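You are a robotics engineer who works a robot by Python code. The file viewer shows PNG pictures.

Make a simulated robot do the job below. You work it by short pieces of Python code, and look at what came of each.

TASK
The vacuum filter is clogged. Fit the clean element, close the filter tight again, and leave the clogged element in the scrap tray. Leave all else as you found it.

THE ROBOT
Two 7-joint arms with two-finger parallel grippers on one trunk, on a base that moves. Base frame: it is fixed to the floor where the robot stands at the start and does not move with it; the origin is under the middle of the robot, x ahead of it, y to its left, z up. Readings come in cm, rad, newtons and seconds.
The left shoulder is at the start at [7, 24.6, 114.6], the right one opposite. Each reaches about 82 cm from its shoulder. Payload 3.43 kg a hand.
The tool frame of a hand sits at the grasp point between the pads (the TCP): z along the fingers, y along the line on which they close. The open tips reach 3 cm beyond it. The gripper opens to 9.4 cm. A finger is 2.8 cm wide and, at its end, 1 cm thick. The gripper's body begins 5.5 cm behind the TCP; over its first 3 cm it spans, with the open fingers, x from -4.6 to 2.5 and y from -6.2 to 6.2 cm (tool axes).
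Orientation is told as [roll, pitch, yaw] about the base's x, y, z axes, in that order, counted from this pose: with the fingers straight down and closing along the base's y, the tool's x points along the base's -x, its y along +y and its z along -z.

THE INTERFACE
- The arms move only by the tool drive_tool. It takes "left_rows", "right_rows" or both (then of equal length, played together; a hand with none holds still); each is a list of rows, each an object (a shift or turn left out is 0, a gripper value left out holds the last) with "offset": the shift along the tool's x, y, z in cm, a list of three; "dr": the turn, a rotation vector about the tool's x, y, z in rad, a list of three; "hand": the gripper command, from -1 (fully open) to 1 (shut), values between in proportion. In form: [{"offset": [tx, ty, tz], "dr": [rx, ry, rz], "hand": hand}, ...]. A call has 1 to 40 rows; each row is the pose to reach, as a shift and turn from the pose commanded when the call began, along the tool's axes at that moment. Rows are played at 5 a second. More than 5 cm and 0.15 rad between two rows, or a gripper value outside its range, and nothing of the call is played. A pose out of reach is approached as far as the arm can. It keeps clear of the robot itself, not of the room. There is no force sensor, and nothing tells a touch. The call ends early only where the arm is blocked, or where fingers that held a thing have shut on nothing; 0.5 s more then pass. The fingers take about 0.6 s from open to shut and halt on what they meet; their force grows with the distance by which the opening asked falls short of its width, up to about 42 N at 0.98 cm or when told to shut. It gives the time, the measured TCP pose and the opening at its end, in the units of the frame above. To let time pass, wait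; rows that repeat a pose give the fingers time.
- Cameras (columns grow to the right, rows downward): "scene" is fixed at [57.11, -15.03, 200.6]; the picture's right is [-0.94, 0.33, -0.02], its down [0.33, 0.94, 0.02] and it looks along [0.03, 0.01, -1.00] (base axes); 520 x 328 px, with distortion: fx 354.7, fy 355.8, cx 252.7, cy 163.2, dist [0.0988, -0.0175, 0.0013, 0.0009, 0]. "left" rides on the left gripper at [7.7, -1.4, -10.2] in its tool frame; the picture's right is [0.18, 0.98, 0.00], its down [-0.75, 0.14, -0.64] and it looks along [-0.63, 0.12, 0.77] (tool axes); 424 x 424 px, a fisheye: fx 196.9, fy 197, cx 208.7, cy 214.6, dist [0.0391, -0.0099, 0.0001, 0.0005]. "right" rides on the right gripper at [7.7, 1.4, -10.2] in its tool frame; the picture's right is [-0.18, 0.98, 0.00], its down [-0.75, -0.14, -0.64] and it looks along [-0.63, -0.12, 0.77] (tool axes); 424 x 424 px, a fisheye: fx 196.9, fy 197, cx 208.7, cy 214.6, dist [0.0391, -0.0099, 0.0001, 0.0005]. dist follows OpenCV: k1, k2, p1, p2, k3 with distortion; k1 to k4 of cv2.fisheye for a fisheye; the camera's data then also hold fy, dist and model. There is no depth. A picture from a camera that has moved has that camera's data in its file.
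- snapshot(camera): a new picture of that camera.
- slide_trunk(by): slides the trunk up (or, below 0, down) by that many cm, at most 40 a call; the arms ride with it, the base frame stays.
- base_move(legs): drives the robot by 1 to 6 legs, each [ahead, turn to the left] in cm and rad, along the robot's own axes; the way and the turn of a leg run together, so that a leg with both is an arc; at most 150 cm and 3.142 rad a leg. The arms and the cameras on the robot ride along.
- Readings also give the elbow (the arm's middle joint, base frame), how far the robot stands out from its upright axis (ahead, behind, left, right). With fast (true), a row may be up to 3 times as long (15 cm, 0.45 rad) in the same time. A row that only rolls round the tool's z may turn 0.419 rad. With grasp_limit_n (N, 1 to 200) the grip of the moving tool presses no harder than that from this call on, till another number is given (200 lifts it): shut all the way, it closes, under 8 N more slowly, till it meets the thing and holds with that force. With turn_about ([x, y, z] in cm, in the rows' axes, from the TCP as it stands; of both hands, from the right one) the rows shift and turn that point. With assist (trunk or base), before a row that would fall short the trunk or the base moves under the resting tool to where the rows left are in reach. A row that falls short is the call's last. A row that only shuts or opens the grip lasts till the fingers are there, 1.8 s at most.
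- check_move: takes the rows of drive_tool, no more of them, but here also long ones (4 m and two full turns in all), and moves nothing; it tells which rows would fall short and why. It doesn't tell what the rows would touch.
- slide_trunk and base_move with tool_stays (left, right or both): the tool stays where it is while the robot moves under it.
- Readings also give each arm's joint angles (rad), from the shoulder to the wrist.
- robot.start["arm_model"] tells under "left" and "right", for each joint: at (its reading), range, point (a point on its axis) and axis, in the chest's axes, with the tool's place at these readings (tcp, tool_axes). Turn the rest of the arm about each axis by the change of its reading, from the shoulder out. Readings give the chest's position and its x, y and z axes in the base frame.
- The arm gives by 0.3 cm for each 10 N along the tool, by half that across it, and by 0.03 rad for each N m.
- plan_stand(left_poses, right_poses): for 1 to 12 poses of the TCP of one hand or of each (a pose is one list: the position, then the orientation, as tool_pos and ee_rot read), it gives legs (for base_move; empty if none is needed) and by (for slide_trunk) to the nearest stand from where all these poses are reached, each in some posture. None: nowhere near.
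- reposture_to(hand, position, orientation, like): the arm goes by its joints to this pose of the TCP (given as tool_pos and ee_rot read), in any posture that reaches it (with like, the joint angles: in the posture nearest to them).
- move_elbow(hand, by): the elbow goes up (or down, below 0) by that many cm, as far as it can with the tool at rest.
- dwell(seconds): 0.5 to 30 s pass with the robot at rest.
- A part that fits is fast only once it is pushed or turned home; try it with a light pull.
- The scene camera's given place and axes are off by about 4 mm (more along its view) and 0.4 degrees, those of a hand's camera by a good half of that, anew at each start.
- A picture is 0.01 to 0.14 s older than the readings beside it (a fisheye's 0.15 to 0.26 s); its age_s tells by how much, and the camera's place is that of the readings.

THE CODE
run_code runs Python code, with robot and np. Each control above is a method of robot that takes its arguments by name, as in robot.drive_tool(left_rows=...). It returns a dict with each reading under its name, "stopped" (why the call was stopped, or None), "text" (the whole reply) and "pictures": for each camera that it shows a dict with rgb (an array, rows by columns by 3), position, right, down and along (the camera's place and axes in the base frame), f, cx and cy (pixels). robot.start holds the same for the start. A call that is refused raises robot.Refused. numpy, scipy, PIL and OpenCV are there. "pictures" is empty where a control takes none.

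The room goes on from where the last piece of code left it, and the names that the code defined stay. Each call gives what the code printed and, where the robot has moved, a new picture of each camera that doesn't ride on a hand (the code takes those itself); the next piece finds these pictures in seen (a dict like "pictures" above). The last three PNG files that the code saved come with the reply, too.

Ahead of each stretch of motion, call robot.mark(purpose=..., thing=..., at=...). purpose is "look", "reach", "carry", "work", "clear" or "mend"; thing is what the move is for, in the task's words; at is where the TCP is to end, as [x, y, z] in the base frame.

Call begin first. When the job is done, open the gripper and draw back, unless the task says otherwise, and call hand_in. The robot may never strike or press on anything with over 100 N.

Request:
begin()

```text
The code runs in /workdir/runs/start0.
t: 0.0
left_tool_pos: [47.49, 2.87, 130.73]
left_ee_rot: [-0.001, -0.003, 0.0]
left_finger_gap: 9.4
left_joint angles: [2.737, -0.08, 0.651, 0.991, 0.602, -2.217, 1.382]
left_elbow: [20.42, 20.53, 140.28]
right_tool_pos: [39.43, -34.8, 133.08]
right_ee_rot: [0.001, -0.001, -0.001]
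right_finger_gap: 9.39
right_joint angles: [2.96, 0.852, 0.791, 1.456, 0.468, -2.861, 1.738]
right_elbow: [12.95, -45.08, 134.76]
trunk travel left (down, up): [-72.6, 11.4]
robot x, y, heading: [-0.09, -0.18, 0.002]
stands out: [52.6, 27.2, 30.9, 52.7]
chest position: [-0.03, -0.02, 114.64]
chest axes: [[1.0, 0.0, -0.0001], [0.0, 1.0, 0.0002], [0.0001, -0.0002, 1.0]]
at 0 s; pictures: scene
```

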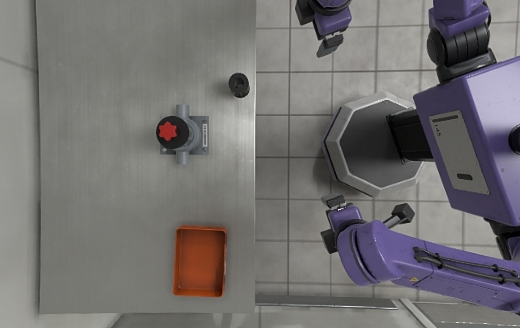

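```python
from PIL import Image
import cv2, json
print({k:v for k,v in robot.start.items() if k not in('pictures','text')})
def save(p,name,scale=2,crop=None):
    im=p['rgb']
    if crop: im=im[crop[1]:crop[3],crop[0]:crop[2]]
    im=cv2.resize(np.ascontiguousarray(im),None,fx=scale,fy=scale,interpolation=cv2.INTER_CUBIC)
    Image.fromarray(im).save(name)
P0={}
for c in ['scene','left','right']:
    r=robot.snapshot(camera=c)
    p=r['pictures'][c]; P0[c]=p
    print(c,{k:v for k,v in p.items() if k!='rgb'})
    save(p,c+'.png',3 if c=='scene' else 2)
```

```text
{'stopped': None, 't': 0.0, 'left_tool_pos': [47.49, 2.87, 130.73], 'left_ee_rot': [-0.001, -0.003, 0.0], 'left_finger_gap': 9.4, 'left_joint angles': [2.737, -0.08, 0.651, 0.991, 0.602, -2.217, 1.382], 'left_elbow': [20.42, 20.53, 140.28], 'right_tool_pos': [39.43, -34.8, 133.08], 'right_ee_rot': [0.001, -0.001, -0.001], 'right_finger_gap': 9.39, 'right_joint angles': [2.96, 0.852, 0.791, 1.456, 0.468, -2.861, 1.738], 'right_elbow': [12.95, -45.08, 134.76], 'trunk travel left (down, up)': [-72.6, 11.4], 'robot x, y, heading': [-0.09, -0.18, 0.002], 'stands out': [52.6, 27.2, 30.9, 52.7], 'chest position': [-0.03, -0.02, 114.64], 'chest axes': [[1.0, 0.0, -0.0001], [0.0, 1.0, 0.0002], [0.0001, -0.0002, 1.0]], 'arm_model': {'left': {'at': [2.7372, -0.07976, 0.65031, 0.99187, 0.60127, -2.2157, 1.38178], 'range': [[-1.15192, 2.96706], [-0.40143, 2.56563], [-2.56563, 2.56563], [0.03491, 2.51327], [-2.86234, 2.86234], [-2.86234, 2.86234], [-3.00197, 3.00197]], 'point': [[6.99, 17.73, 0.0], [6.99, 24.65, 0.0], [10.39, 23.95, 7.96], [20.45, 20.55, 25.48], [28.95, 15.46, 30.5], [47.4, 2.98, 35.1], [47.41, 2.97, 29.6]], 'axis': [[0.0, -1.0, 0.0002], [-0.9194, 0.0001, 0.3934], [-0.3921, 0.0796, -0.9165], [0.5816, 0.7933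, -0.18], [-0.8111, 0.5488, -0.2023], [-0.8512, -0.1628, 0.4989], [-0.0016, 0.0007, 1.0]], 'slides': [False, False, False, False, False, False, False], 'tcp': [47.43, 2.96, 16.1], 'tool_axes': [[-1.0, -0.0005, -0.0016], [-0.0004, 1.0, -0.0007], [0.0016, -0.0007, -1.0]]}, 'right': {'at': [2.96008, 0.85207, 0.79081, 1.4563, 0.4681, -2.86007, 1.73887], 'range': [[-1.15192, 2.96706], [-0.40143, 2.56563], [-2.56563, 2.56563], [0.03491, 2.51327], [-2.86234, 2.86234], [-2.86234, 2.86234], [-3.00197, 3.00197]], 'point': [[6.99, -17.69, 0.01], [6.99, -24.61, 0.01], [8.02, -31.15, 5.64], [12.76, -45.01, 19.95], [21.37, -43.33, 26.76], [39.49, -34.71, 37.47], [39.5, -34.71, 31.97]], 'axis': [[0.0, -1.0, 0.0002], [0.9836, 0.0, -0.1804], [0.1188, -0.7526, 0.6477], [-0.6038, 0.4631, 0.6488], [0.7966, 0.3791, 0.4708], [0.8541, 0.1448, -0.4995], [0.0008, 0.0001, -1.0]], 'slides': [False, False, False, False, False, False, False], 'tcp': [39.51, -34.71, 18.47], 'tool_axes': [[-1.0, 0.0001, -0.0008], [0.0001, 1.0, 0.0001], [0.0008, 0.0001, -1.0]]}}}
scene {'position': array([ 57.11, -15.03, 200.6 ]), 'right': array([-0.9426,  0.3334, -0.0206]), 'down': array([0.333 , 0.9427, 0.022 ]), 'along': array([ 0.0268,  0.0139, -0.9995]), 'f': 354.7, 'cx': 252.7, 'cy': 163.2, 'fy': 355.8, 'dist': array([ 0.0988, -0.0175,  0.0013,  0.0009,  0.    ]), 'model': 'radial', 'age_s': 0.05}
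left {'position': array([ 39.75,   1.36, 140.88]), 'right': array([-1.837e-01,  9.829e-01, -8.000e-04]), 'down': array([0.7534, 0.1414, 0.6421]), 'along': array([ 0.6312,  0.1174, -0.7666]), 'f': 196.9, 'cx': 208.7, 'cy': 214.6, 'fy': 197.0, 'dist': array([ 0.0391, -0.0099,  0.0001,  0.0005]), 'model': 'fisheye', 'age_s': 0.206}
right {'position': array([ 31.97, -33.38, 143.23]), 'right': array([1.836e-01, 9.830e-01, 4.000e-04]), 'down': array([ 0.7524, -0.1408,  0.6435]), 'along': array([ 0.6325, -0.1178, -0.7655]), 'f': 196.9, 'cx': 208.7, 'cy': 214.6, 'fy': 197.0, 'dist': array([ 0.0391, -0.0099,  0.0001,  0.0005]), 'model': 'fisheye', 'age_s': 0.2}
at 0 s; pictures: scene.png, left.png, right.png
```

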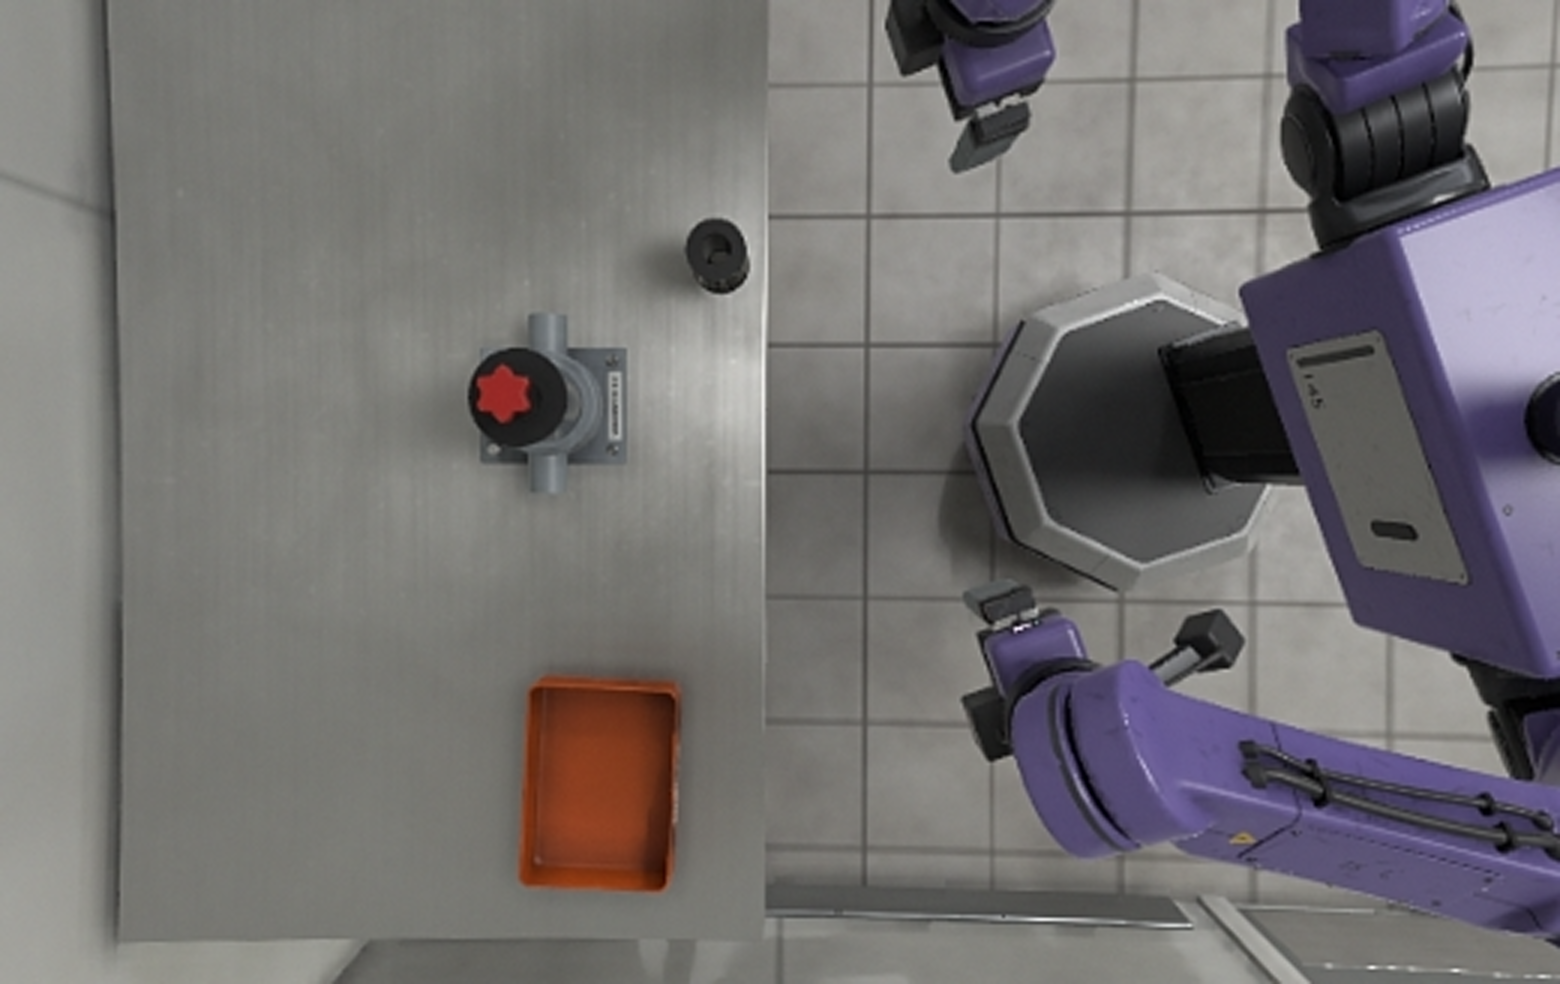

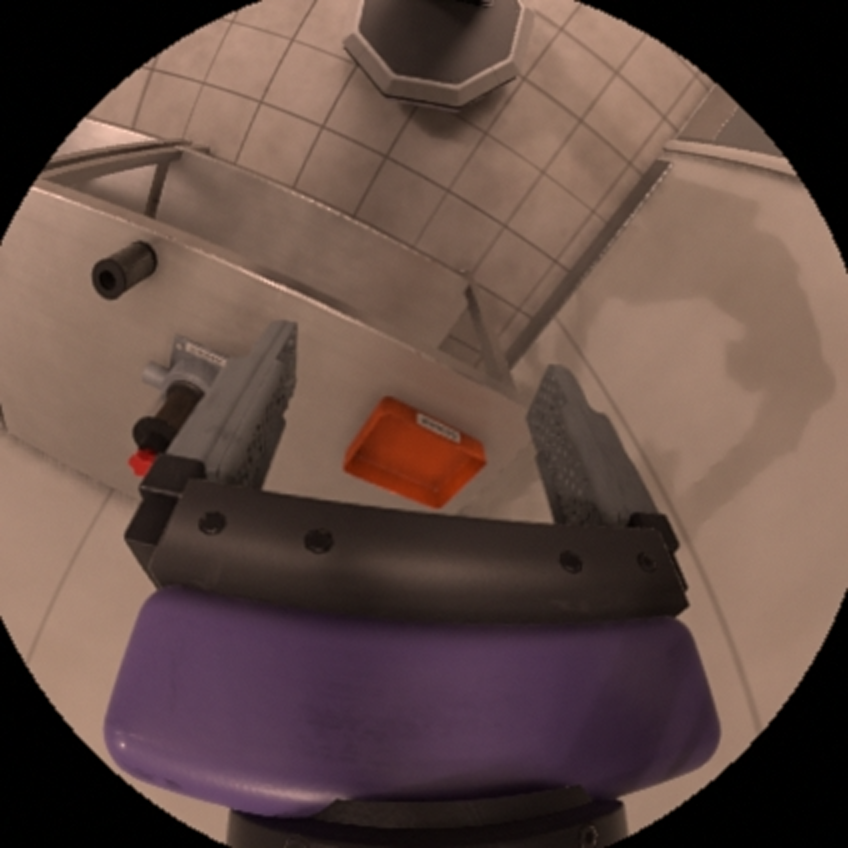

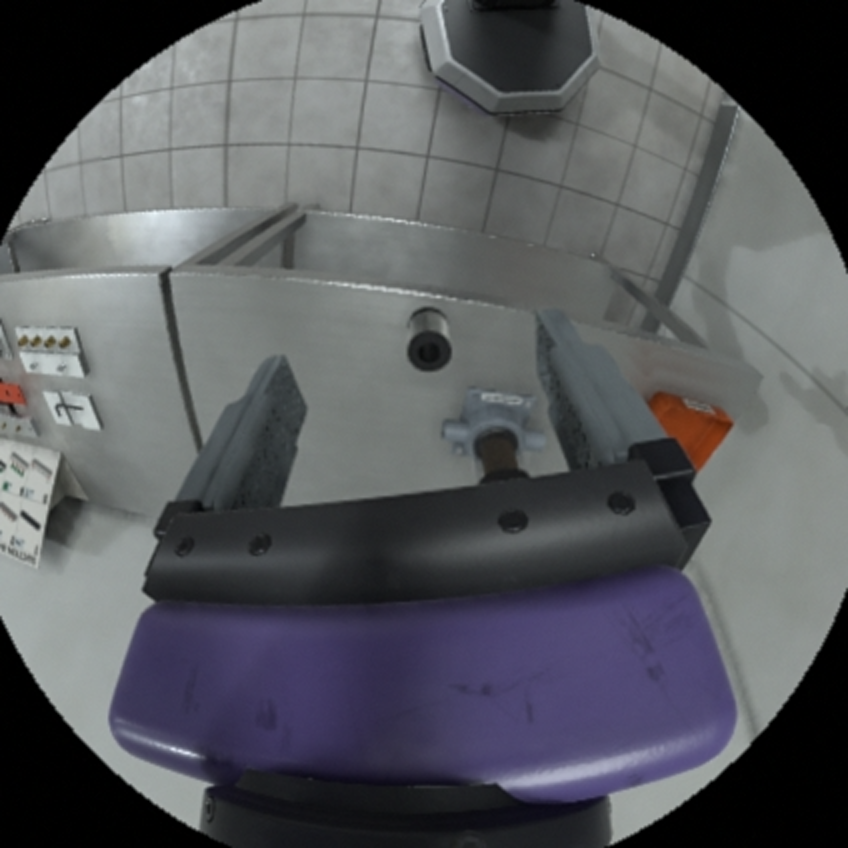

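```python
def crop(p,box,scale=8,rot=False,gamma=1.0):
    im=p['rgb'][box[1]:box[3],box[0]:box[2]]
    im=(255*(im/255.)**gamma).astype(np.uint8)
    im=cv2.resize(np.ascontiguousarray(im),None,fx=scale,fy=scale,interpolation=cv2.INTER_CUBIC)
    if rot: im=im[::-1,::-1]
    return im
Image.fromarray(crop(P0['scene'],(145,65,265,175),8,gamma=0.7)).save('a.png')
Image.fromarray(crop(P0['left'],(35,110,145,250),7,True,0.7)).save('b.png')
Image.fromarray(crop(P0['right'],(190,140,290,250),8,True,0.7)).save('c.png')
```

```text
at 0 s; pictures: a.png, b.png, c.png
```

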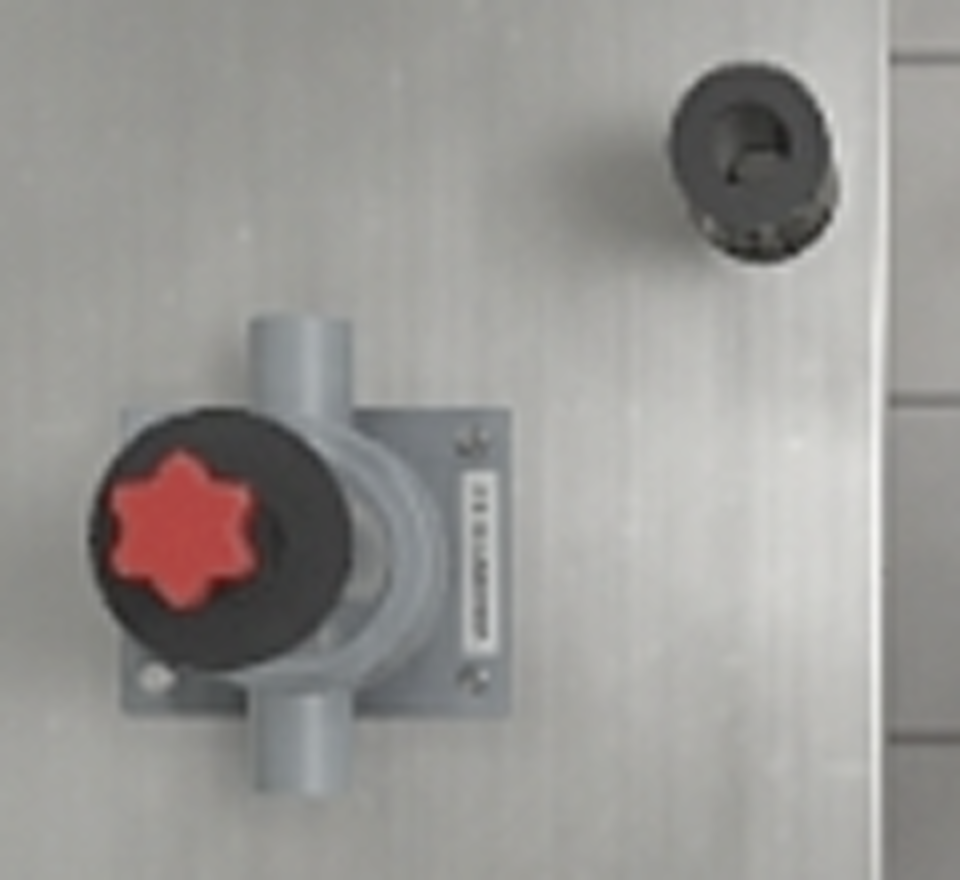

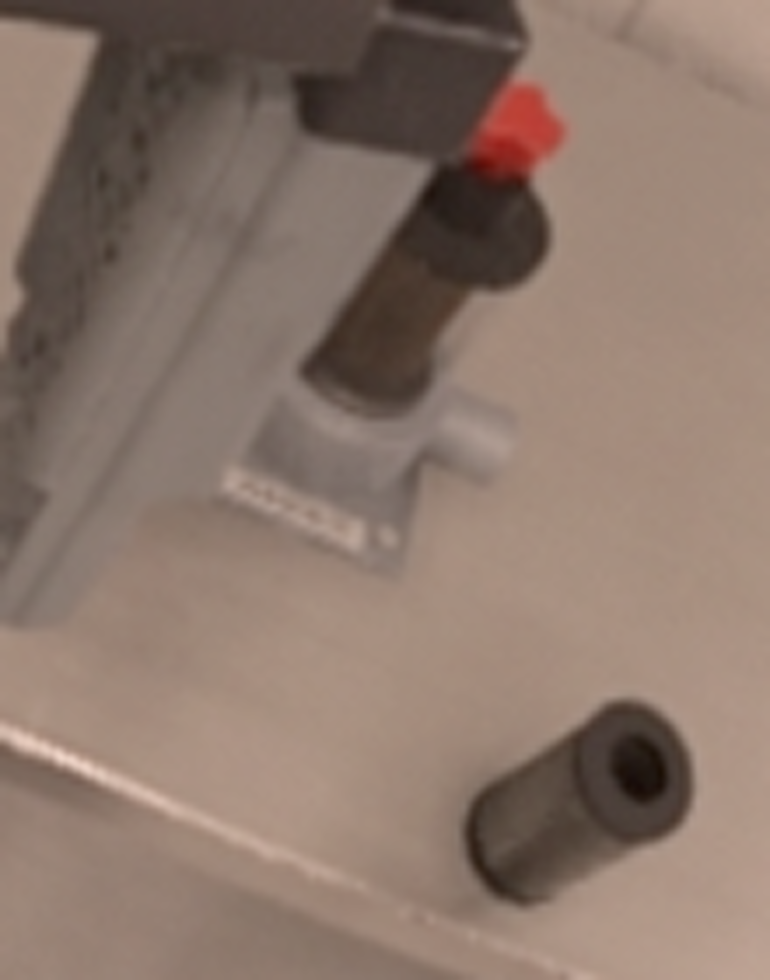

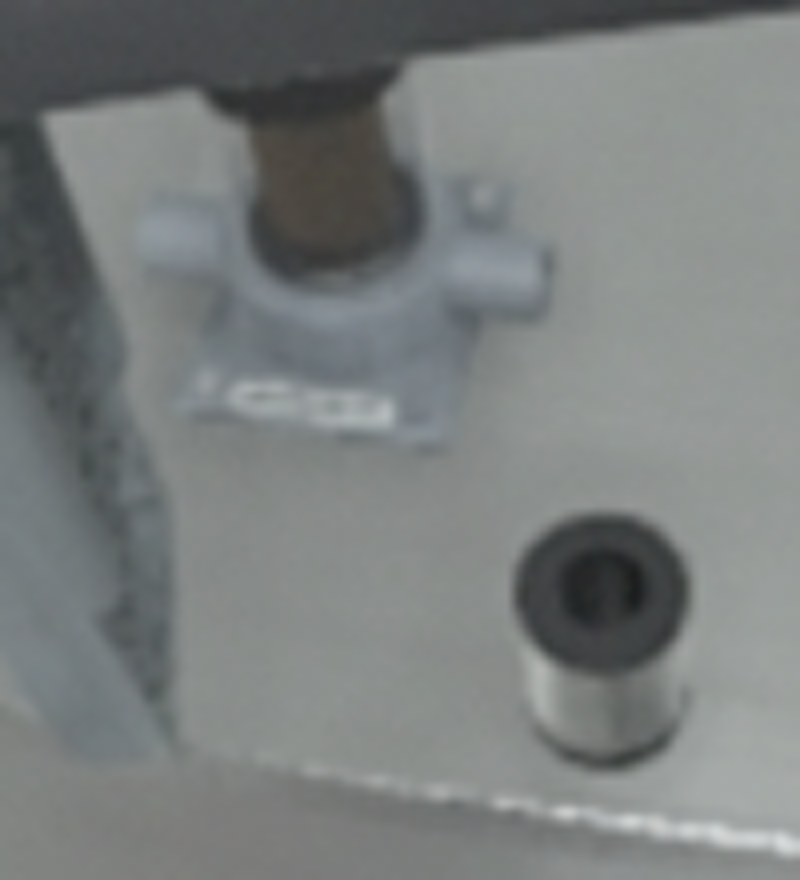

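```python
from scipy.spatial.transform import Rotation as Rot
def Kmat(p): return np.array([[p['f'],0,p['cx']],[0,p['fy'],p['cy']],[0,0,1.]])
def Rc(p): return np.stack([p['right'],p['down'],p['along']],1)
def ray(p,uv):
    a=np.array(uv,float).reshape(-1,1,2)
    if p['model']=='fisheye': n=cv2.fisheye.undistortPoints(a,Kmat(p),np.array(p['dist'],float))
    else: n=cv2.undistortPoints(a,Kmat(p),np.array(p['dist'],float))
    d=Rc(p)@np.r_[n.ravel(),1]; return np.array(p['position'],float),d/np.linalg.norm(d)
def proj(p,X):
    X=np.array(X,float).reshape(-1,3); c=(X-p['position'])@Rc(p)
    if p['model']=='fisheye':
        r=np.hypot(c[:,0],c[:,1]); th=np.arctan2(r,c[:,2]); k=p['dist']
        td=th*(1+k[0]*th**2+k[1]*th**4+k[2]*th**6+k[3]*th**8)
        return np.stack([p['cx']+p['f']*td*c[:,0]/r,p['cy']+p['fy']*td*c[:,1]/r],1)
    return cv2.projectPoints(c,np.zeros(3),np.zeros(3),Kmat(p),np.array(p['dist'],float))[0].reshape(-1,2)
def onz(p,uv,z):
    o,d=ray(p,uv); return o+d*(z-o[2])/d[2]
def tri(obs):
    A=np.zeros((3,3));b=np.zeros(3);rs=[ray(p,uv) for p,uv in obs]
    for o,d in rs:
        M=np.eye(3)-np.outer(d,d);A+=M;b+=M@o
    X=np.linalg.solve(A,b)
    return X.round(2),[round(float(np.linalg.norm(np.cross(X-o,d))),2) for o,d in rs]
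def unc(box,scale,uv,rot=False):
    W=(box[2]-box[0])*scale;H=(box[3]-box[1])*scale
    u,v=uv
    if rot:u=W-1-u;v=H-1-v
    return (box[0]+(u+.5)/scale-.5,box[1]+(v+.5)/scale-.5)
S=lambda uv:(P0['scene'],unc((145,65,265,175),8,uv))
L=lambda uv:(P0['left'],unc((35,110,145,250),7,uv,True))
R_=lambda uv:(P0['right'],unc((190,140,290,250),8,uv,True))
print('el top',tri([S((750,143)),L((636,770)),R_((602,590))]))
print('label',tri([S((480,563)),L((295,508)),R_((312,405))]))
print('plate corner',tri([S((513,408)),L((400,578)),R_((447,450))]))
print('plate corner2',tri([S((511,718)),R_((172,415))]))
print('knob',tri([S((182,530)),L((520,120))]))
print('lid',tri([S((220,540)),L((482,222))]))
print('pipe end',tri([S((302,316)),L((503,452)),R_((547,285))]))
print('el bottom',tri([S((762,188)),L((525,838)),R_((606,700))]))
```

```text
el top (array([ 56.42, -36.45,  98.71]), [0.4, 0.54, 0.17])
label (array([ 71.41, -26.56,  90.85]), [0.26, 0.5, 0.27])
plate corner (array([ 68.36, -31.79,  90.65]), [0.37, 0.65, 0.3])
plate corner2 (array([ 72.12, -20.61,  90.22]), [0.09, 0.09])
knob (array([ 77.31, -28.61, 110.47]), [0.14, 0.14])
lid (array([ 77.02, -29.  , 105.49]), [0.34, 0.34])
pipe end (array([ 74.24, -37.12,  93.14]), [0.3, 0.5, 0.37])
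el bottom (array([ 56.36, -36.41,  90.85]), [0.27, 0.56, 0.33])
at 0 s; pictures: none, as the robot has not moved
```

```python
def snap(c,n=4):
    ps=[robot.snapshot(camera=c)['pictures'][c] for i in range(n)]
    p=dict(ps[-1]); p['rgb']=np.mean([q['rgb'] for q in ps],0).round().astype(np.uint8); return p
for c in P0: P0[c]=snap(c,6)
s=P0['scene']
e1=onz(s,(255.5,10),90);e2=onz(s,(254.5,300),90);print(e1,e2,np.arctan2(*(e2-e1)[[0,1]]))
print('far',onz(s,(39,100),90))
print('tray',[onz(s,(u/3,v/3),95).round(1) for u,v in[(528,680),(683,683),(672,892),(518,887)]])
print('base',[onz(s,(u/3,v/3),10).round(1) for u,v in[(965,420),(1022,320),(1003,540),(1128,590)]])
print('tray corner',tri([(s,(530/3,684/3)),(P0['left'],(345/2,468/2))]),tri([(s,(521/3,885/3)),(P0['left'],(438/2,506/2))]))
Image.fromarray(crop(s,(150,100,215,170),14,gamma=0.7)).save('a.png')
Image.fromarray(crop(s,(220,65,260,105),20,gamma=0.5)).save('b.png')
Image.fromarray(crop(P0['left'],(55,160,125,250),11,True,0.6)).save('c.png')
```

```text
[ 43.78532285 -57.04007834  90.        ] [73.6576707  26.53343957 90.        ] 0.34328563721793237
far [115.08245265 -53.33347626  90.        ]
tray [array([87.8, -3.4, 95. ]), array([73.4,  2. , 95. ]), array([81.2, 21. , 95. ]), array([95.4, 15.4, 95. ])]
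base [array([ 23.5, -11.8,  10. ]), array([  8.4, -25. ,  10. ]), array([24.2, 10.5, 10. ]), array([ 6.7, 25.9, 10. ])]
tray corner (array([87.88, -2.48, 95.03]), [0.5, 0.5]) (array([95.08, 15.45, 94.88]), [0.09, 0.09])
at 0 s; pictures: a.png, b.png, c.png
```

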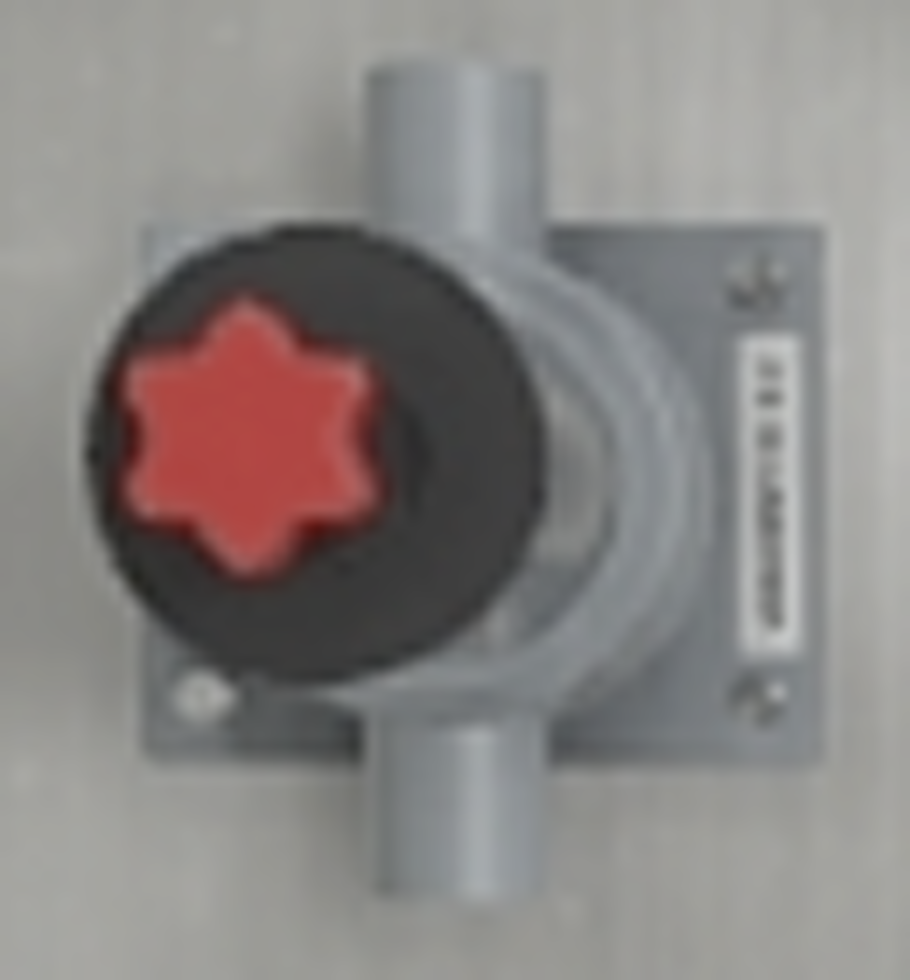

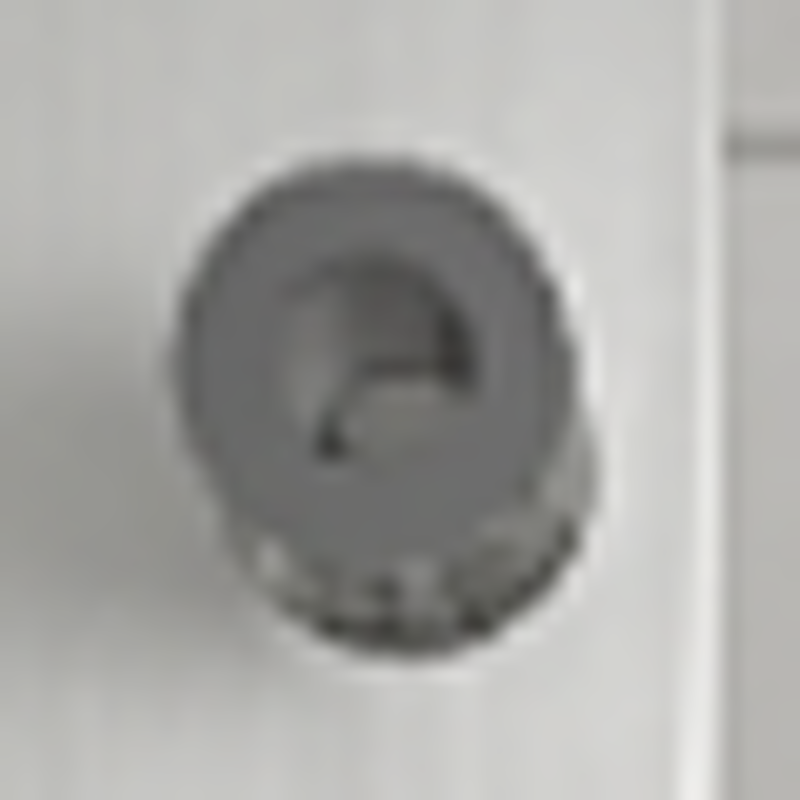

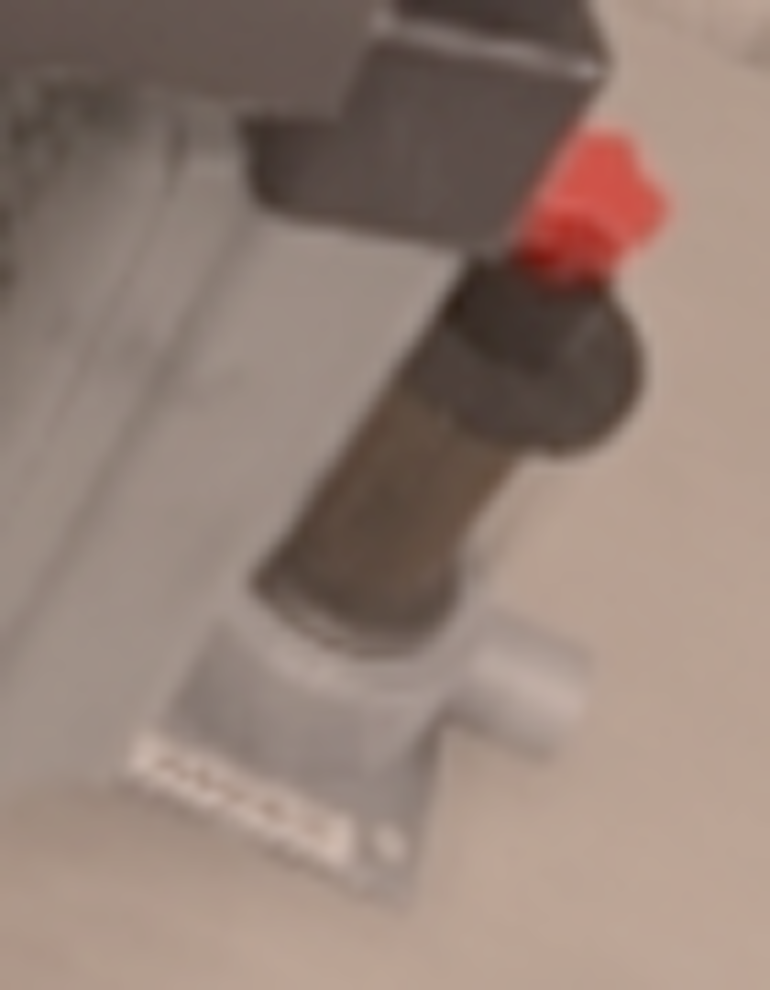

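```python
from scipy.optimize import least_squares
AM=robot.start['arm_model']
def fk(h,q):
    m=AM[h];R=np.eye(3);t=np.zeros(3);pts=[]
    for i in range(7):
        p=np.array(m['point'][i]);a=np.array(m['axis'][i]);a=a/np.linalg.norm(a)
        pts.append(R@p+t)
        Ri=Rot.from_rotvec(a*(q[i]-m['at'][i])).as_matrix()
        t=R@(p-Ri@p)+t;R=R@Ri
    return R@np.array(m['tcp'])+t,R@np.array(m['tool_axes']).T,np.array(pts)
R0=np.diag([-1.,1,-1])
def Rrpy(r): return Rot.from_euler('xyz',r).as_matrix()@R0
def ik(h,p,R,q0):
    lo,hi=np.array(AM[h]['range']).T
    def f(q):
        a,b,_=fk(h,q);return np.r_[a-p,30*Rot.from_matrix(b@R.T).as_rotvec(),0.2*(q-q0)]
    r=least_squares(f,np.clip(q0,lo+1e-3,hi-1e-3),bounds=(lo,hi));return r.x,np.linalg.norm(r.fun[:6])
for h,pts in [('right',[(54,-2,110),(54,-2,125),(42,-32,120)]),('left',[(54,-2,107),(54,-2,124),(54,-2,101),(37,-16,97),(47,35,99),(50,15,102)])]:
    q=np.array(AM[h]['at'])
    for p in pts:
        q,e=ik(h,np.array(p)-[0,0,114.64],Rrpy([0,0,0]),q);print(h,p,q.round(2),round(e,2),(fk(h,q)[2][3]+[0,0,114.6]).round())
print(robot.plan_stand(right_poses=[[77.3,-28.7,110,0,0,-.34],[77.3,-28.7,125,0,0,-.34]],left_poses=[[77.3,-28.7,102,0,0,-.34],[77.3,-28.7,125,0,0,-.34],[56.4,-36.4,97,0,0,-.8],[84.5,8.7,98,0,0,-.34]]))
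```

```text
right (54, -2, 110) [ 2.25  0.13  1.    1.25 -0.26 -1.72  1.39] 0.0 [ 31. -26. 132.]
right (54, -2, 125) [ 2.35 -0.02  1.05  0.8   0.15 -2.27  1.53] 0.01 [ 29. -21. 134.]
right (42, -32, 120) [ 2.67  1.09  0.98  1.81 -0.13 -2.38  1.55] 0.0 [ 15. -49. 128.]
left (54, -2, 107) [ 2.43 -0.24  0.53  1.18  0.23 -1.47  1.04] 0.0 [ 27.  16. 134.]
left (54, -2, 124) [ 2.43 -0.26  0.62  0.65  0.55 -2.19  1.36] 0.01 [ 27.  15. 134.]
left (54, -2, 101) [ 2.35 -0.26  0.51  1.24  0.16 -1.31  0.99] 0.0 [ 28.  16. 132.]
left (37, -16, 97) [ 2.39 -0.4   0.94  1.46 -0.16 -1.15  1.54] 0.0 [ 26.  11. 132.]
left (47, 35, 99) [ 2.73  0.71  0.13  1.89 -0.52 -1.2   0.68] 0.0 [ 19.  43. 134.]
left (50, 15, 102) [ 2.55  0.27  0.49  1.76 -0.25 -1.19  0.95] 0.0 [ 25.  31. 137.]
{'stopped': None, 'text': 'legs: [[0.0, -0.244], [30.92, 0.0], [0.0, -0.017]]\nby: 10.0', 'legs': [[0.0, -0.244], [30.92, 0.0], [0.0, -0.017]], 'by': 10.0, 'pictures': {}}
at 0 s; pictures: scene
```

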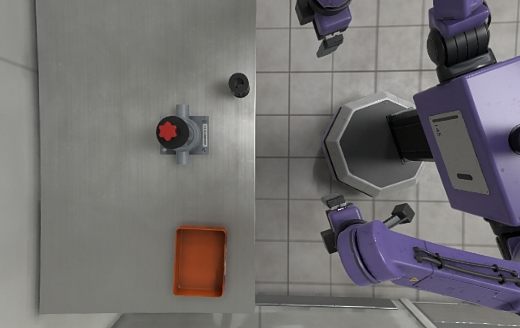

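```python
robot.mark(purpose="reach",thing="vacuum filter",at=[77.3,-28.7,110])
r=robot.base_move(legs=[[8,-0.42],[21,0]])
print(r['text'])
ST=r
P1={c:snap(c) for c in ['scene','left','right']}
Image.fromarray(crop(P1['left'],(0,0,424,424),2,True,0.8)).save('a.png')
Image.fromarray(crop(P1['right'],(0,0,424,424),2,True,0.8)).save('b.png')
```

```text
t: 2.7
left_tool_pos: [72.07, -27.09, 130.4]
left_ee_rot: [0.0, 0.006, -0.42]
left_finger_gap: 9.4
left_joint angles: [2.735, -0.08, 0.649, 0.99, 0.604, -2.218, 1.384]
left_elbow: [54.03, 0.18, 139.75]
right_tool_pos: [49.53, -58.26, 132.86]
right_ee_rot: [0.0, 0.006, -0.419]
right_finger_gap: 9.39
right_joint angles: [2.96, 0.85, 0.789, 1.454, 0.469, -2.859, 1.737]
right_elbow: [20.22, -56.57, 134.44]
trunk travel left (down, up): [-72.6, 11.4]
robot x, y, heading: [27.13, -10.33, -0.424]
stands out: [53.4, 27.2, 30.9, 52.7]
chest position: [27.48, -10.51, 114.54]
chest axes: [[0.9135, -0.4067, -0.0052], [0.4067, 0.9135, 0.0004], [0.0046, -0.0025, 1.0]]
at 3 s; pictures: scene, a.png, b.png
```

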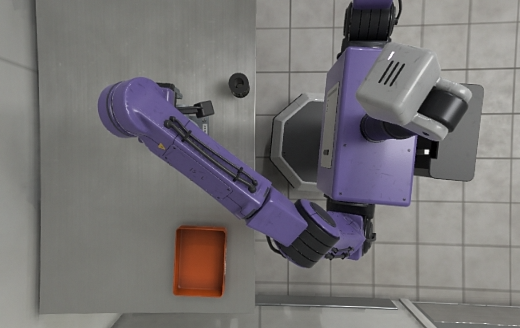

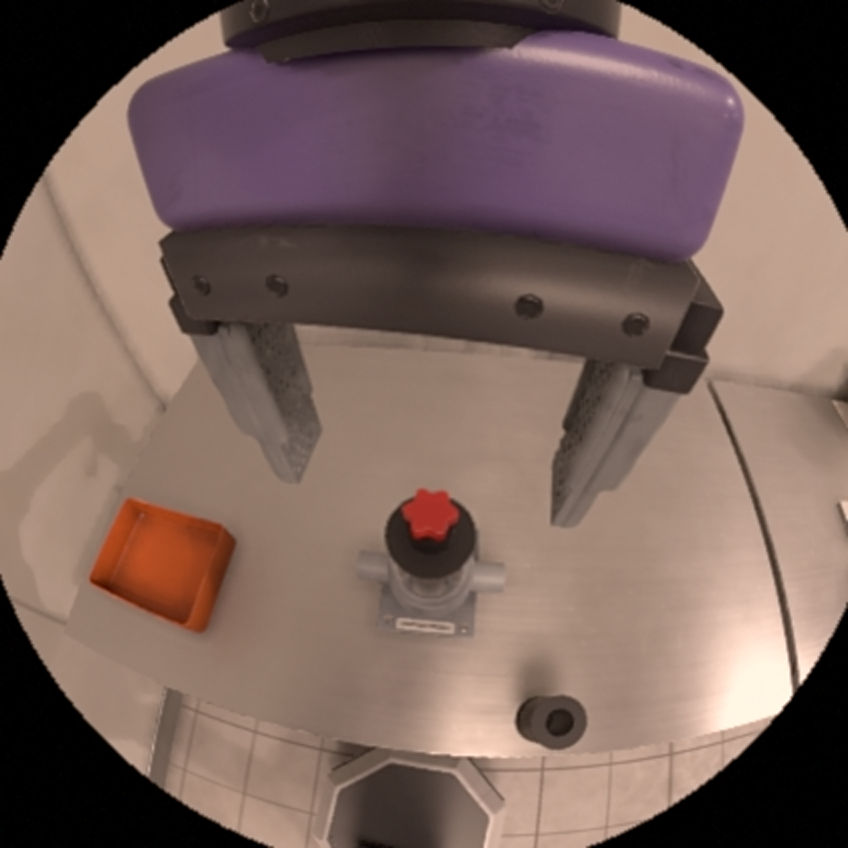

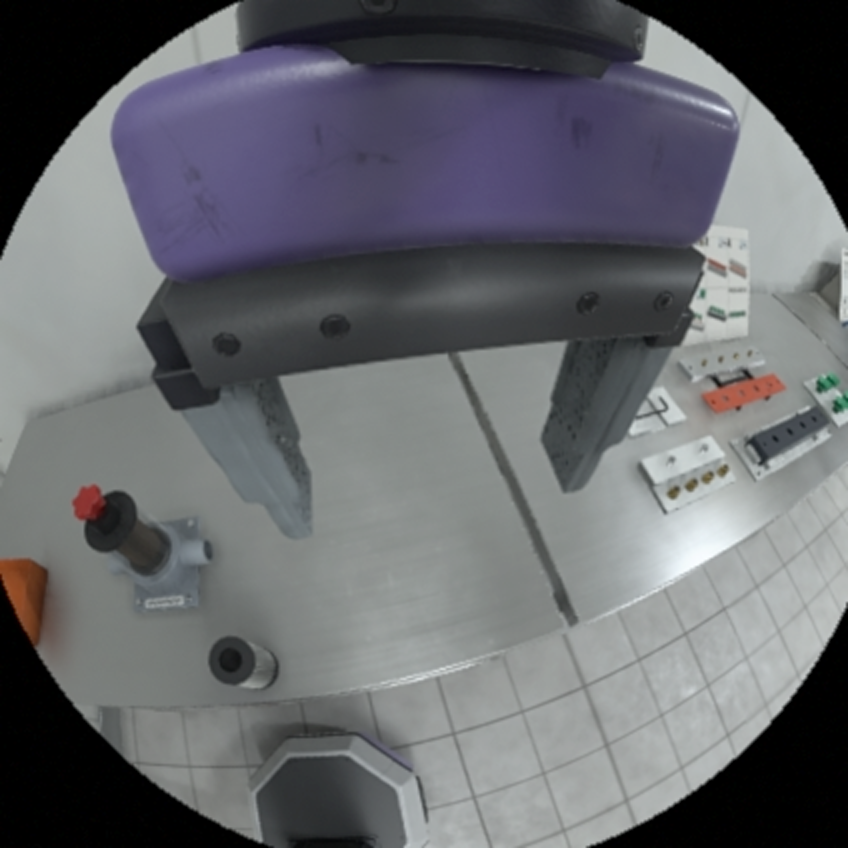

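```python
def virt(p,target,half,N=800,gamma=0.7,up=(0,0,1)):
    o=np.array(p['position'],float);a=np.array(target,float)-o;D=np.linalg.norm(a);a/=D
    r=np.cross(a,up);r/=np.linalg.norm(r);d=np.cross(a,r);f=N/2*D/half
    u,v=np.meshgrid(np.arange(N),np.arange(N))
    X=o+a*D+((u-N/2)[...,None]*r+(v-N/2)[...,None]*d)*D/f
    m=proj(p,X.reshape(-1,3)).reshape(N,N,2).astype(np.float32)
    im=cv2.remap((255*(p['rgb']/255.)**gamma).astype(np.uint8),m[...,0],m[...,1],cv2.INTER_CUBIC)
    return dict(rgb=im,position=o,right=r,down=d,along=a,f=f,fy=f,cx=N/2,cy=N/2,dist=np.zeros(5),model='radial')
def show(v,n): Image.fromarray(v['rgb']).save(n)
VL=virt(P1['left'],[77.2,-28.8,102],9);VR=virt(P1['right'],[77.2,-28.8,101],13)
show(VL,'a.png');show(VR,'b.png')
EL=virt(P1['left'],[56.4,-36.4,95],7,500);ER=virt(P1['right'],[56.4,-36.4,95],7,500)
Image.fromarray(np.hstack([EL['rgb'],ER['rgb']])).save('c.png')
print(P1['left']['position'],P1['right']['position'])
print(robot.snapshot(camera='left')['text'])
```

```text
[ 64.55 -25.49 140.72] [ 43.26 -54.   143.01]
taken
at 3 s; pictures: a.png, b.png, c.png
```

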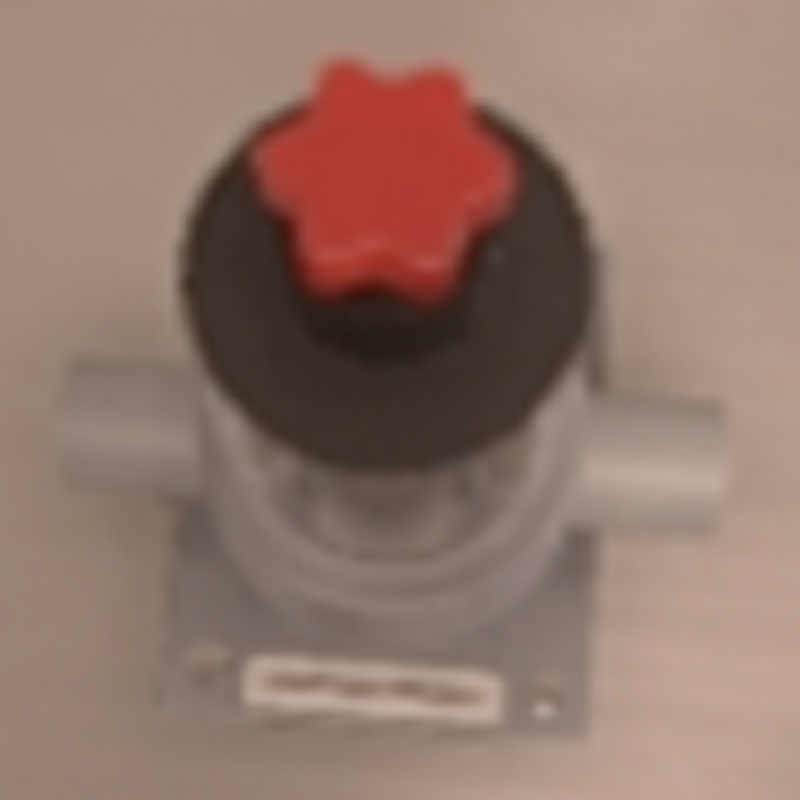

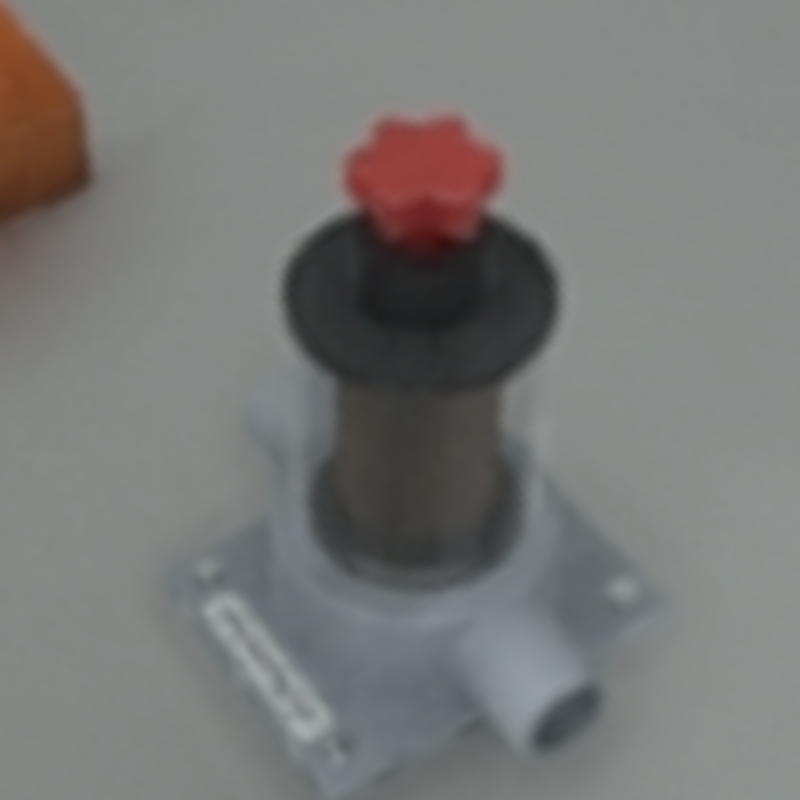

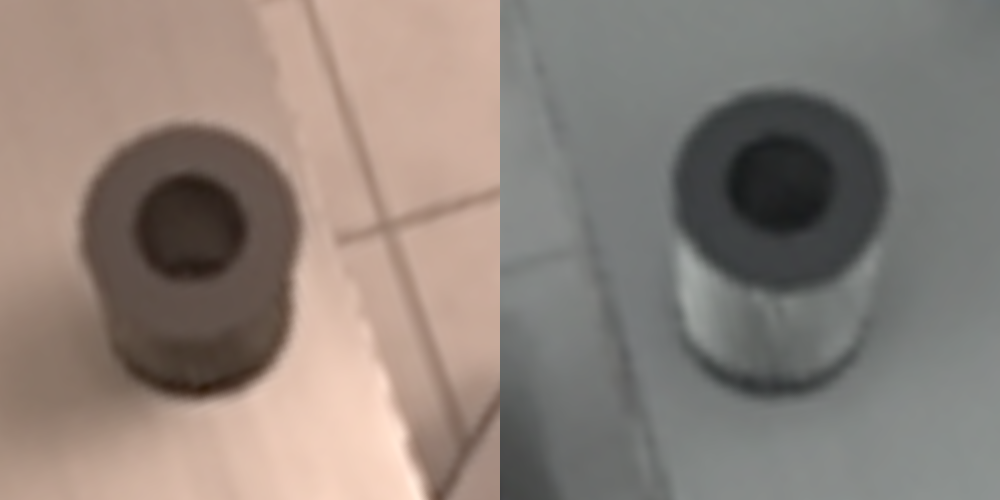

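```python
print(robot.snapshot(camera='left').keys())
S2=lambda uv:(P0['scene'],unc((150,100,215,170),14,uv))
print('knob',tri([(VL,(385,165)),(VR,(425,168))]),tri([(VL,(385,165)),(VR,(425,168)),S2((248,437))]))
print('lid',tri([(VL,(388,278)),(VR,(421,297))]))
print('label',tri([(VL,(374,689)),(VR,(268,667))]))
print('screw',tri([(VL,(543,703)),(VR,(340,748))]),tri([(VL,(208,668)),(VR,(208,572))]))
print('el',tri([(EL,(191,228)),(ER,(281,185))]),tri([(EL,(191,228)),(ER,(281,185)),S((750,143)),L((636,770)),R_((602,590))]))
lob=np.array([onz(VL,uv,110.8) for uv in [(252,157),(332,60),(457,67),(519,175),(447,272),(310,263)]]);c=lob.mean(0);print(c,np.linalg.norm(lob-c,axis=1),np.degrees(np.arctan2((lob-c)[:,1],(lob-c)[:,0])))
print('lid dia',np.linalg.norm(onz(VL,(183,278),105.3)-onz(VL,(594,278),105.3)),'boss',np.linalg.norm(onz(VR,(360,280),106)-onz(VR,(482,280),106)))
print('el dia',np.linalg.norm(onz(EL,(82,228),99)-onz(EL,(300,228),99)),np.linalg.norm(onz(EL,(136,228),99)-onz(EL,(246,228),99)))
print(robot.check_move(right_rows=[{'offset':[0,0,1]}]))
```

```text
dict_keys(['stopped', 'text', 'taken', 'pictures'])
knob (array([ 78.94, -28.85, 109.64]), [0.39, 0.39]) (array([ 78.04, -28.95, 110.29]), [0.87, 0.26, 0.77])
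lid (array([ 78.78, -28.84, 104.58]), [0.35, 0.35])
label (array([ 72.7 , -26.73,  90.1 ]), [0.4, 0.4])
screw (array([ 71.11, -31.15,  90.73]), [0.32, 0.32]) (array([ 74.38, -22.44,  90.65]), [0.35, 0.35])
el (array([ 57.58, -36.8 ,  98.32]), [0.36, 0.36]) (array([ 57.  , -36.73,  98.13]), [0.9, 0.37, 0.94, 0.17, 0.45])
[ 78.76472315 -28.949313   110.8       ] [2.44771082 2.3638493  2.38212242 2.42043547 2.38068567 2.36870892] [  71.89495258   10.64212092  -47.96988317 -109.73813386 -167.4493566
  130.47259559]
lid dia 8.655693800212461 boss 3.739316608067846
el dia 5.5914723114753055 2.8213851112948785
{'stopped': None, 'text': 'every row is in reach', 'every row is in reach': '', 'pictures': {}}
at 3 s; pictures: scene
```

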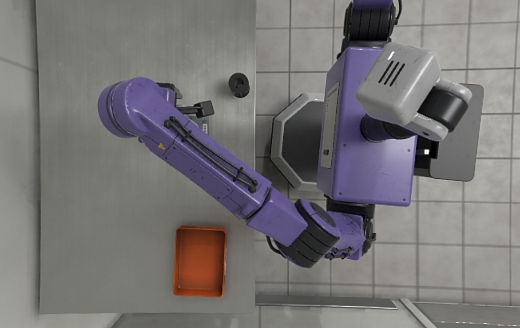

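```python
def redc(p):
    im=p['rgb'].astype(float);m=((im[...,0]>2.3*im[...,1])&(im[...,0]>70)&(im[...,1]<1.6*im[...,2])).astype(np.uint8)
    n,l,st,c=cv2.connectedComponentsWithStats(m);i=1+np.argmax(st[1:,4]);return c[i],st[i]
for h in ['left','right']:
    p=snap(h)
    for q in (P1[h],p): print(h,q['position'],q['along'],q['right'],redc(q))
    P1[h+'2']=p
```

```text
left [ 64.55 -25.49 140.72] [ 0.6205 -0.1465 -0.7703] [2.307e-01 9.731e-01 8.000e-04] (array([208.203125  , 166.26757812]), array([194, 154,  29,  25, 512], dtype=int32))
left [ 64.55 -25.49 140.72] [ 0.6205 -0.1465 -0.7703] [2.307e-01 9.731e-01 8.000e-04] (array([208.24609375, 166.28125   ]), array([194, 154,  29,  25, 512], dtype=int32))
right [ 43.26 -54.   143.01] [ 0.5243 -0.3613 -0.7712] [ 5.673e-01  8.235e-01 -1.000e-04] (array([379.34131737, 172.09580838]), array([372, 165,  15,  16, 167], dtype=int32))
right [ 43.26 -54.   143.01] [ 0.5243 -0.3613 -0.7712] [ 5.673e-01  8.235e-01 -1.000e-04] (array([379.34131737, 172.09580838]), array([372, 165,  15,  16, 167], dtype=int32))
at 3 s; pictures: none, as the robot has not moved
```

```python
ims=[]
for P in (P0,P1):
    X=P['left']['position'];uv=proj(P['scene'],X)[0];print(uv)
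    b=(int(uv[0])-25,int(uv[1])-25,int(uv[0])+25,int(uv[1])+25)
    im=crop(P['scene'],b,10,gamma=.6).copy()
    cv2.drawMarker(im,(int((uv[0]-b[0]+.5)*10),int((uv[1]-b[1]+.5)*10)),(255,0,0));ims.append(im)
Image.fromarray(np.hstack(ims)).save('a.png')
```

```text
[392.71104334 214.1553691 ]
[197.63837916 111.35019131]
at 3 s; pictures: a.png
```

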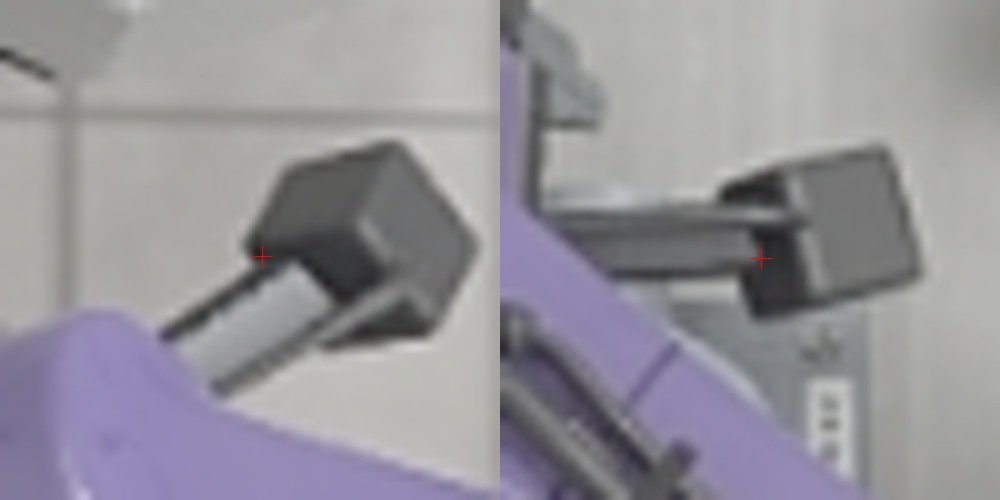

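```python
from scipy.interpolate import PchipInterpolator
CMD={}
def sync(r,hs=('left','right')):
    for h in hs: CMD[h]=(np.array(r[h+'_tool_pos'],float),Rrpy(r[h+'_ee_rot']))
sync(ST)
def Ryaw(y): return Rrpy([0,0,y])
def ease(n,a=0.3):
    t=np.linspace(0,1,1001);v=np.clip(np.minimum(t,1-t)/a,0,1);s=np.cumsum(v);s=(s-s[0])/(s[-1]-s[0]);return np.interp(np.arange(1,n+1)/n,t,s)
def path(h,wps,R=None,n=None,hand=None,step=3.0,rnd=3.0):
    p0,Ra=CMD[h];pts=[p0]+[np.array(w,float) for w in wps]
    dense=[pts[0]]
    for i in range(1,len(pts)-1):
        a,b,c=pts[i-1:i+2];la=np.linalg.norm(b-a);lc=np.linalg.norm(c-b)
        rr=rnd[i-1] if np.ndim(rnd) else rnd
        A=b+(a-b)/la*min(rr,la/2);C=b+(c-b)/lc*min(rr,lc/2)
        dense+=[(1-t)**2*A+2*t*(1-t)*b+t*t*C for t in np.linspace(0,1,12)]
    dense=np.array(dense+[pts[-1]]);d=np.r_[0,np.cumsum(np.linalg.norm(np.diff(dense,axis=0),axis=1)+1e-9)]
    rv=np.zeros(3) if R is None else Rot.from_matrix(Ra.T@R).as_rotvec()
    if n is None: n=max(2,int(np.ceil(d[-1]/step)),int(np.ceil(np.linalg.norm(rv)/0.1)))
    out=[]
    for s in ease(n):
        hv=None if hand is None else (hand if np.ndim(hand)==0 else hand[0]+(hand[1]-hand[0])*s)
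        out.append((np.array([np.interp(s*d[-1],d,dense[:,k]) for k in range(3)]),rv*s,hv))
    return out
def rows(h,tr):
    p0,Ra=CMD[h];o=[]
    for p,rv,hv in tr:
        d={'offset':(Ra.T@(p-p0)).tolist(),'dr':list(map(float,rv))}
        if hv is not None:d['hand']=float(hv)
        o.append(d)
    return o
LOG=[]
def go(check=False,kw={},**trs):
    global ST
    a={h+'_rows':rows(h,t) for h,t in trs.items()}
    if check: print(robot.check_move(**a)['text']);return
    r=robot.drive_tool(**a,**kw);ST=r;LOG.append(r)
    for h,t in trs.items():
        CMD[h]=(t[-1][0],CMD[h][1]@Rot.from_rotvec(t[-1][1]).as_matrix())
        print(h,'t',r['t'],'pos',r[h+'_tool_pos'],'err',(r[h+'_tool_pos']-CMD[h][0]).round(2),'rot',r[h+'_ee_rot'],'gap',r[h+'_finger_gap'],'q',r[h+'_joint angles'])
    if r['stopped']: print('STOPPED',r['stopped'],r['text'])
    return r
def gap2h(g): return 1-2*g/9.4
tl=path('left',[[77,-8,128],[77,-4,120]],Ryaw(-1.5),n=18,rnd=8)
tr=path('right',[[68,-39,128],[77.8,-28.9,117]],Ryaw(np.radians(-109)),n=18,rnd=8)
go(check=True,left=tl,right=tr)
Rch=np.array(ST['chest axes']).T;pch=np.array(ST['chest position'])
for h,t in (('left',tl),('right',tr)):
    q=np.array(ST[h+'_joint angles'])
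    for p,rv,_ in t: q,e=ik(h,Rch.T@(p-pch),Rch.T@CMD[h][1]@Rot.from_rotvec(rv).as_matrix(),q)
    print(h,q.round(2),e)
print([round(np.linalg.norm(a[0]-b[0])) for a,b in zip(tl,tr)])
```

```text
every row is in reach
left [ 2.82  0.86  0.77  1.82 -0.13 -2.07  0.3 ] 3.2644347485996114e-05
right [ 2.41 -0.18  0.76  0.93  0.22 -1.88  2.8 ] 7.753143775365335e-05
[38, 38, 37, 36, 35, 34, 33, 32, 31, 30, 29, 28, 28, 27, 26, 25, 25, 25]
at 3 s; pictures: scene
```

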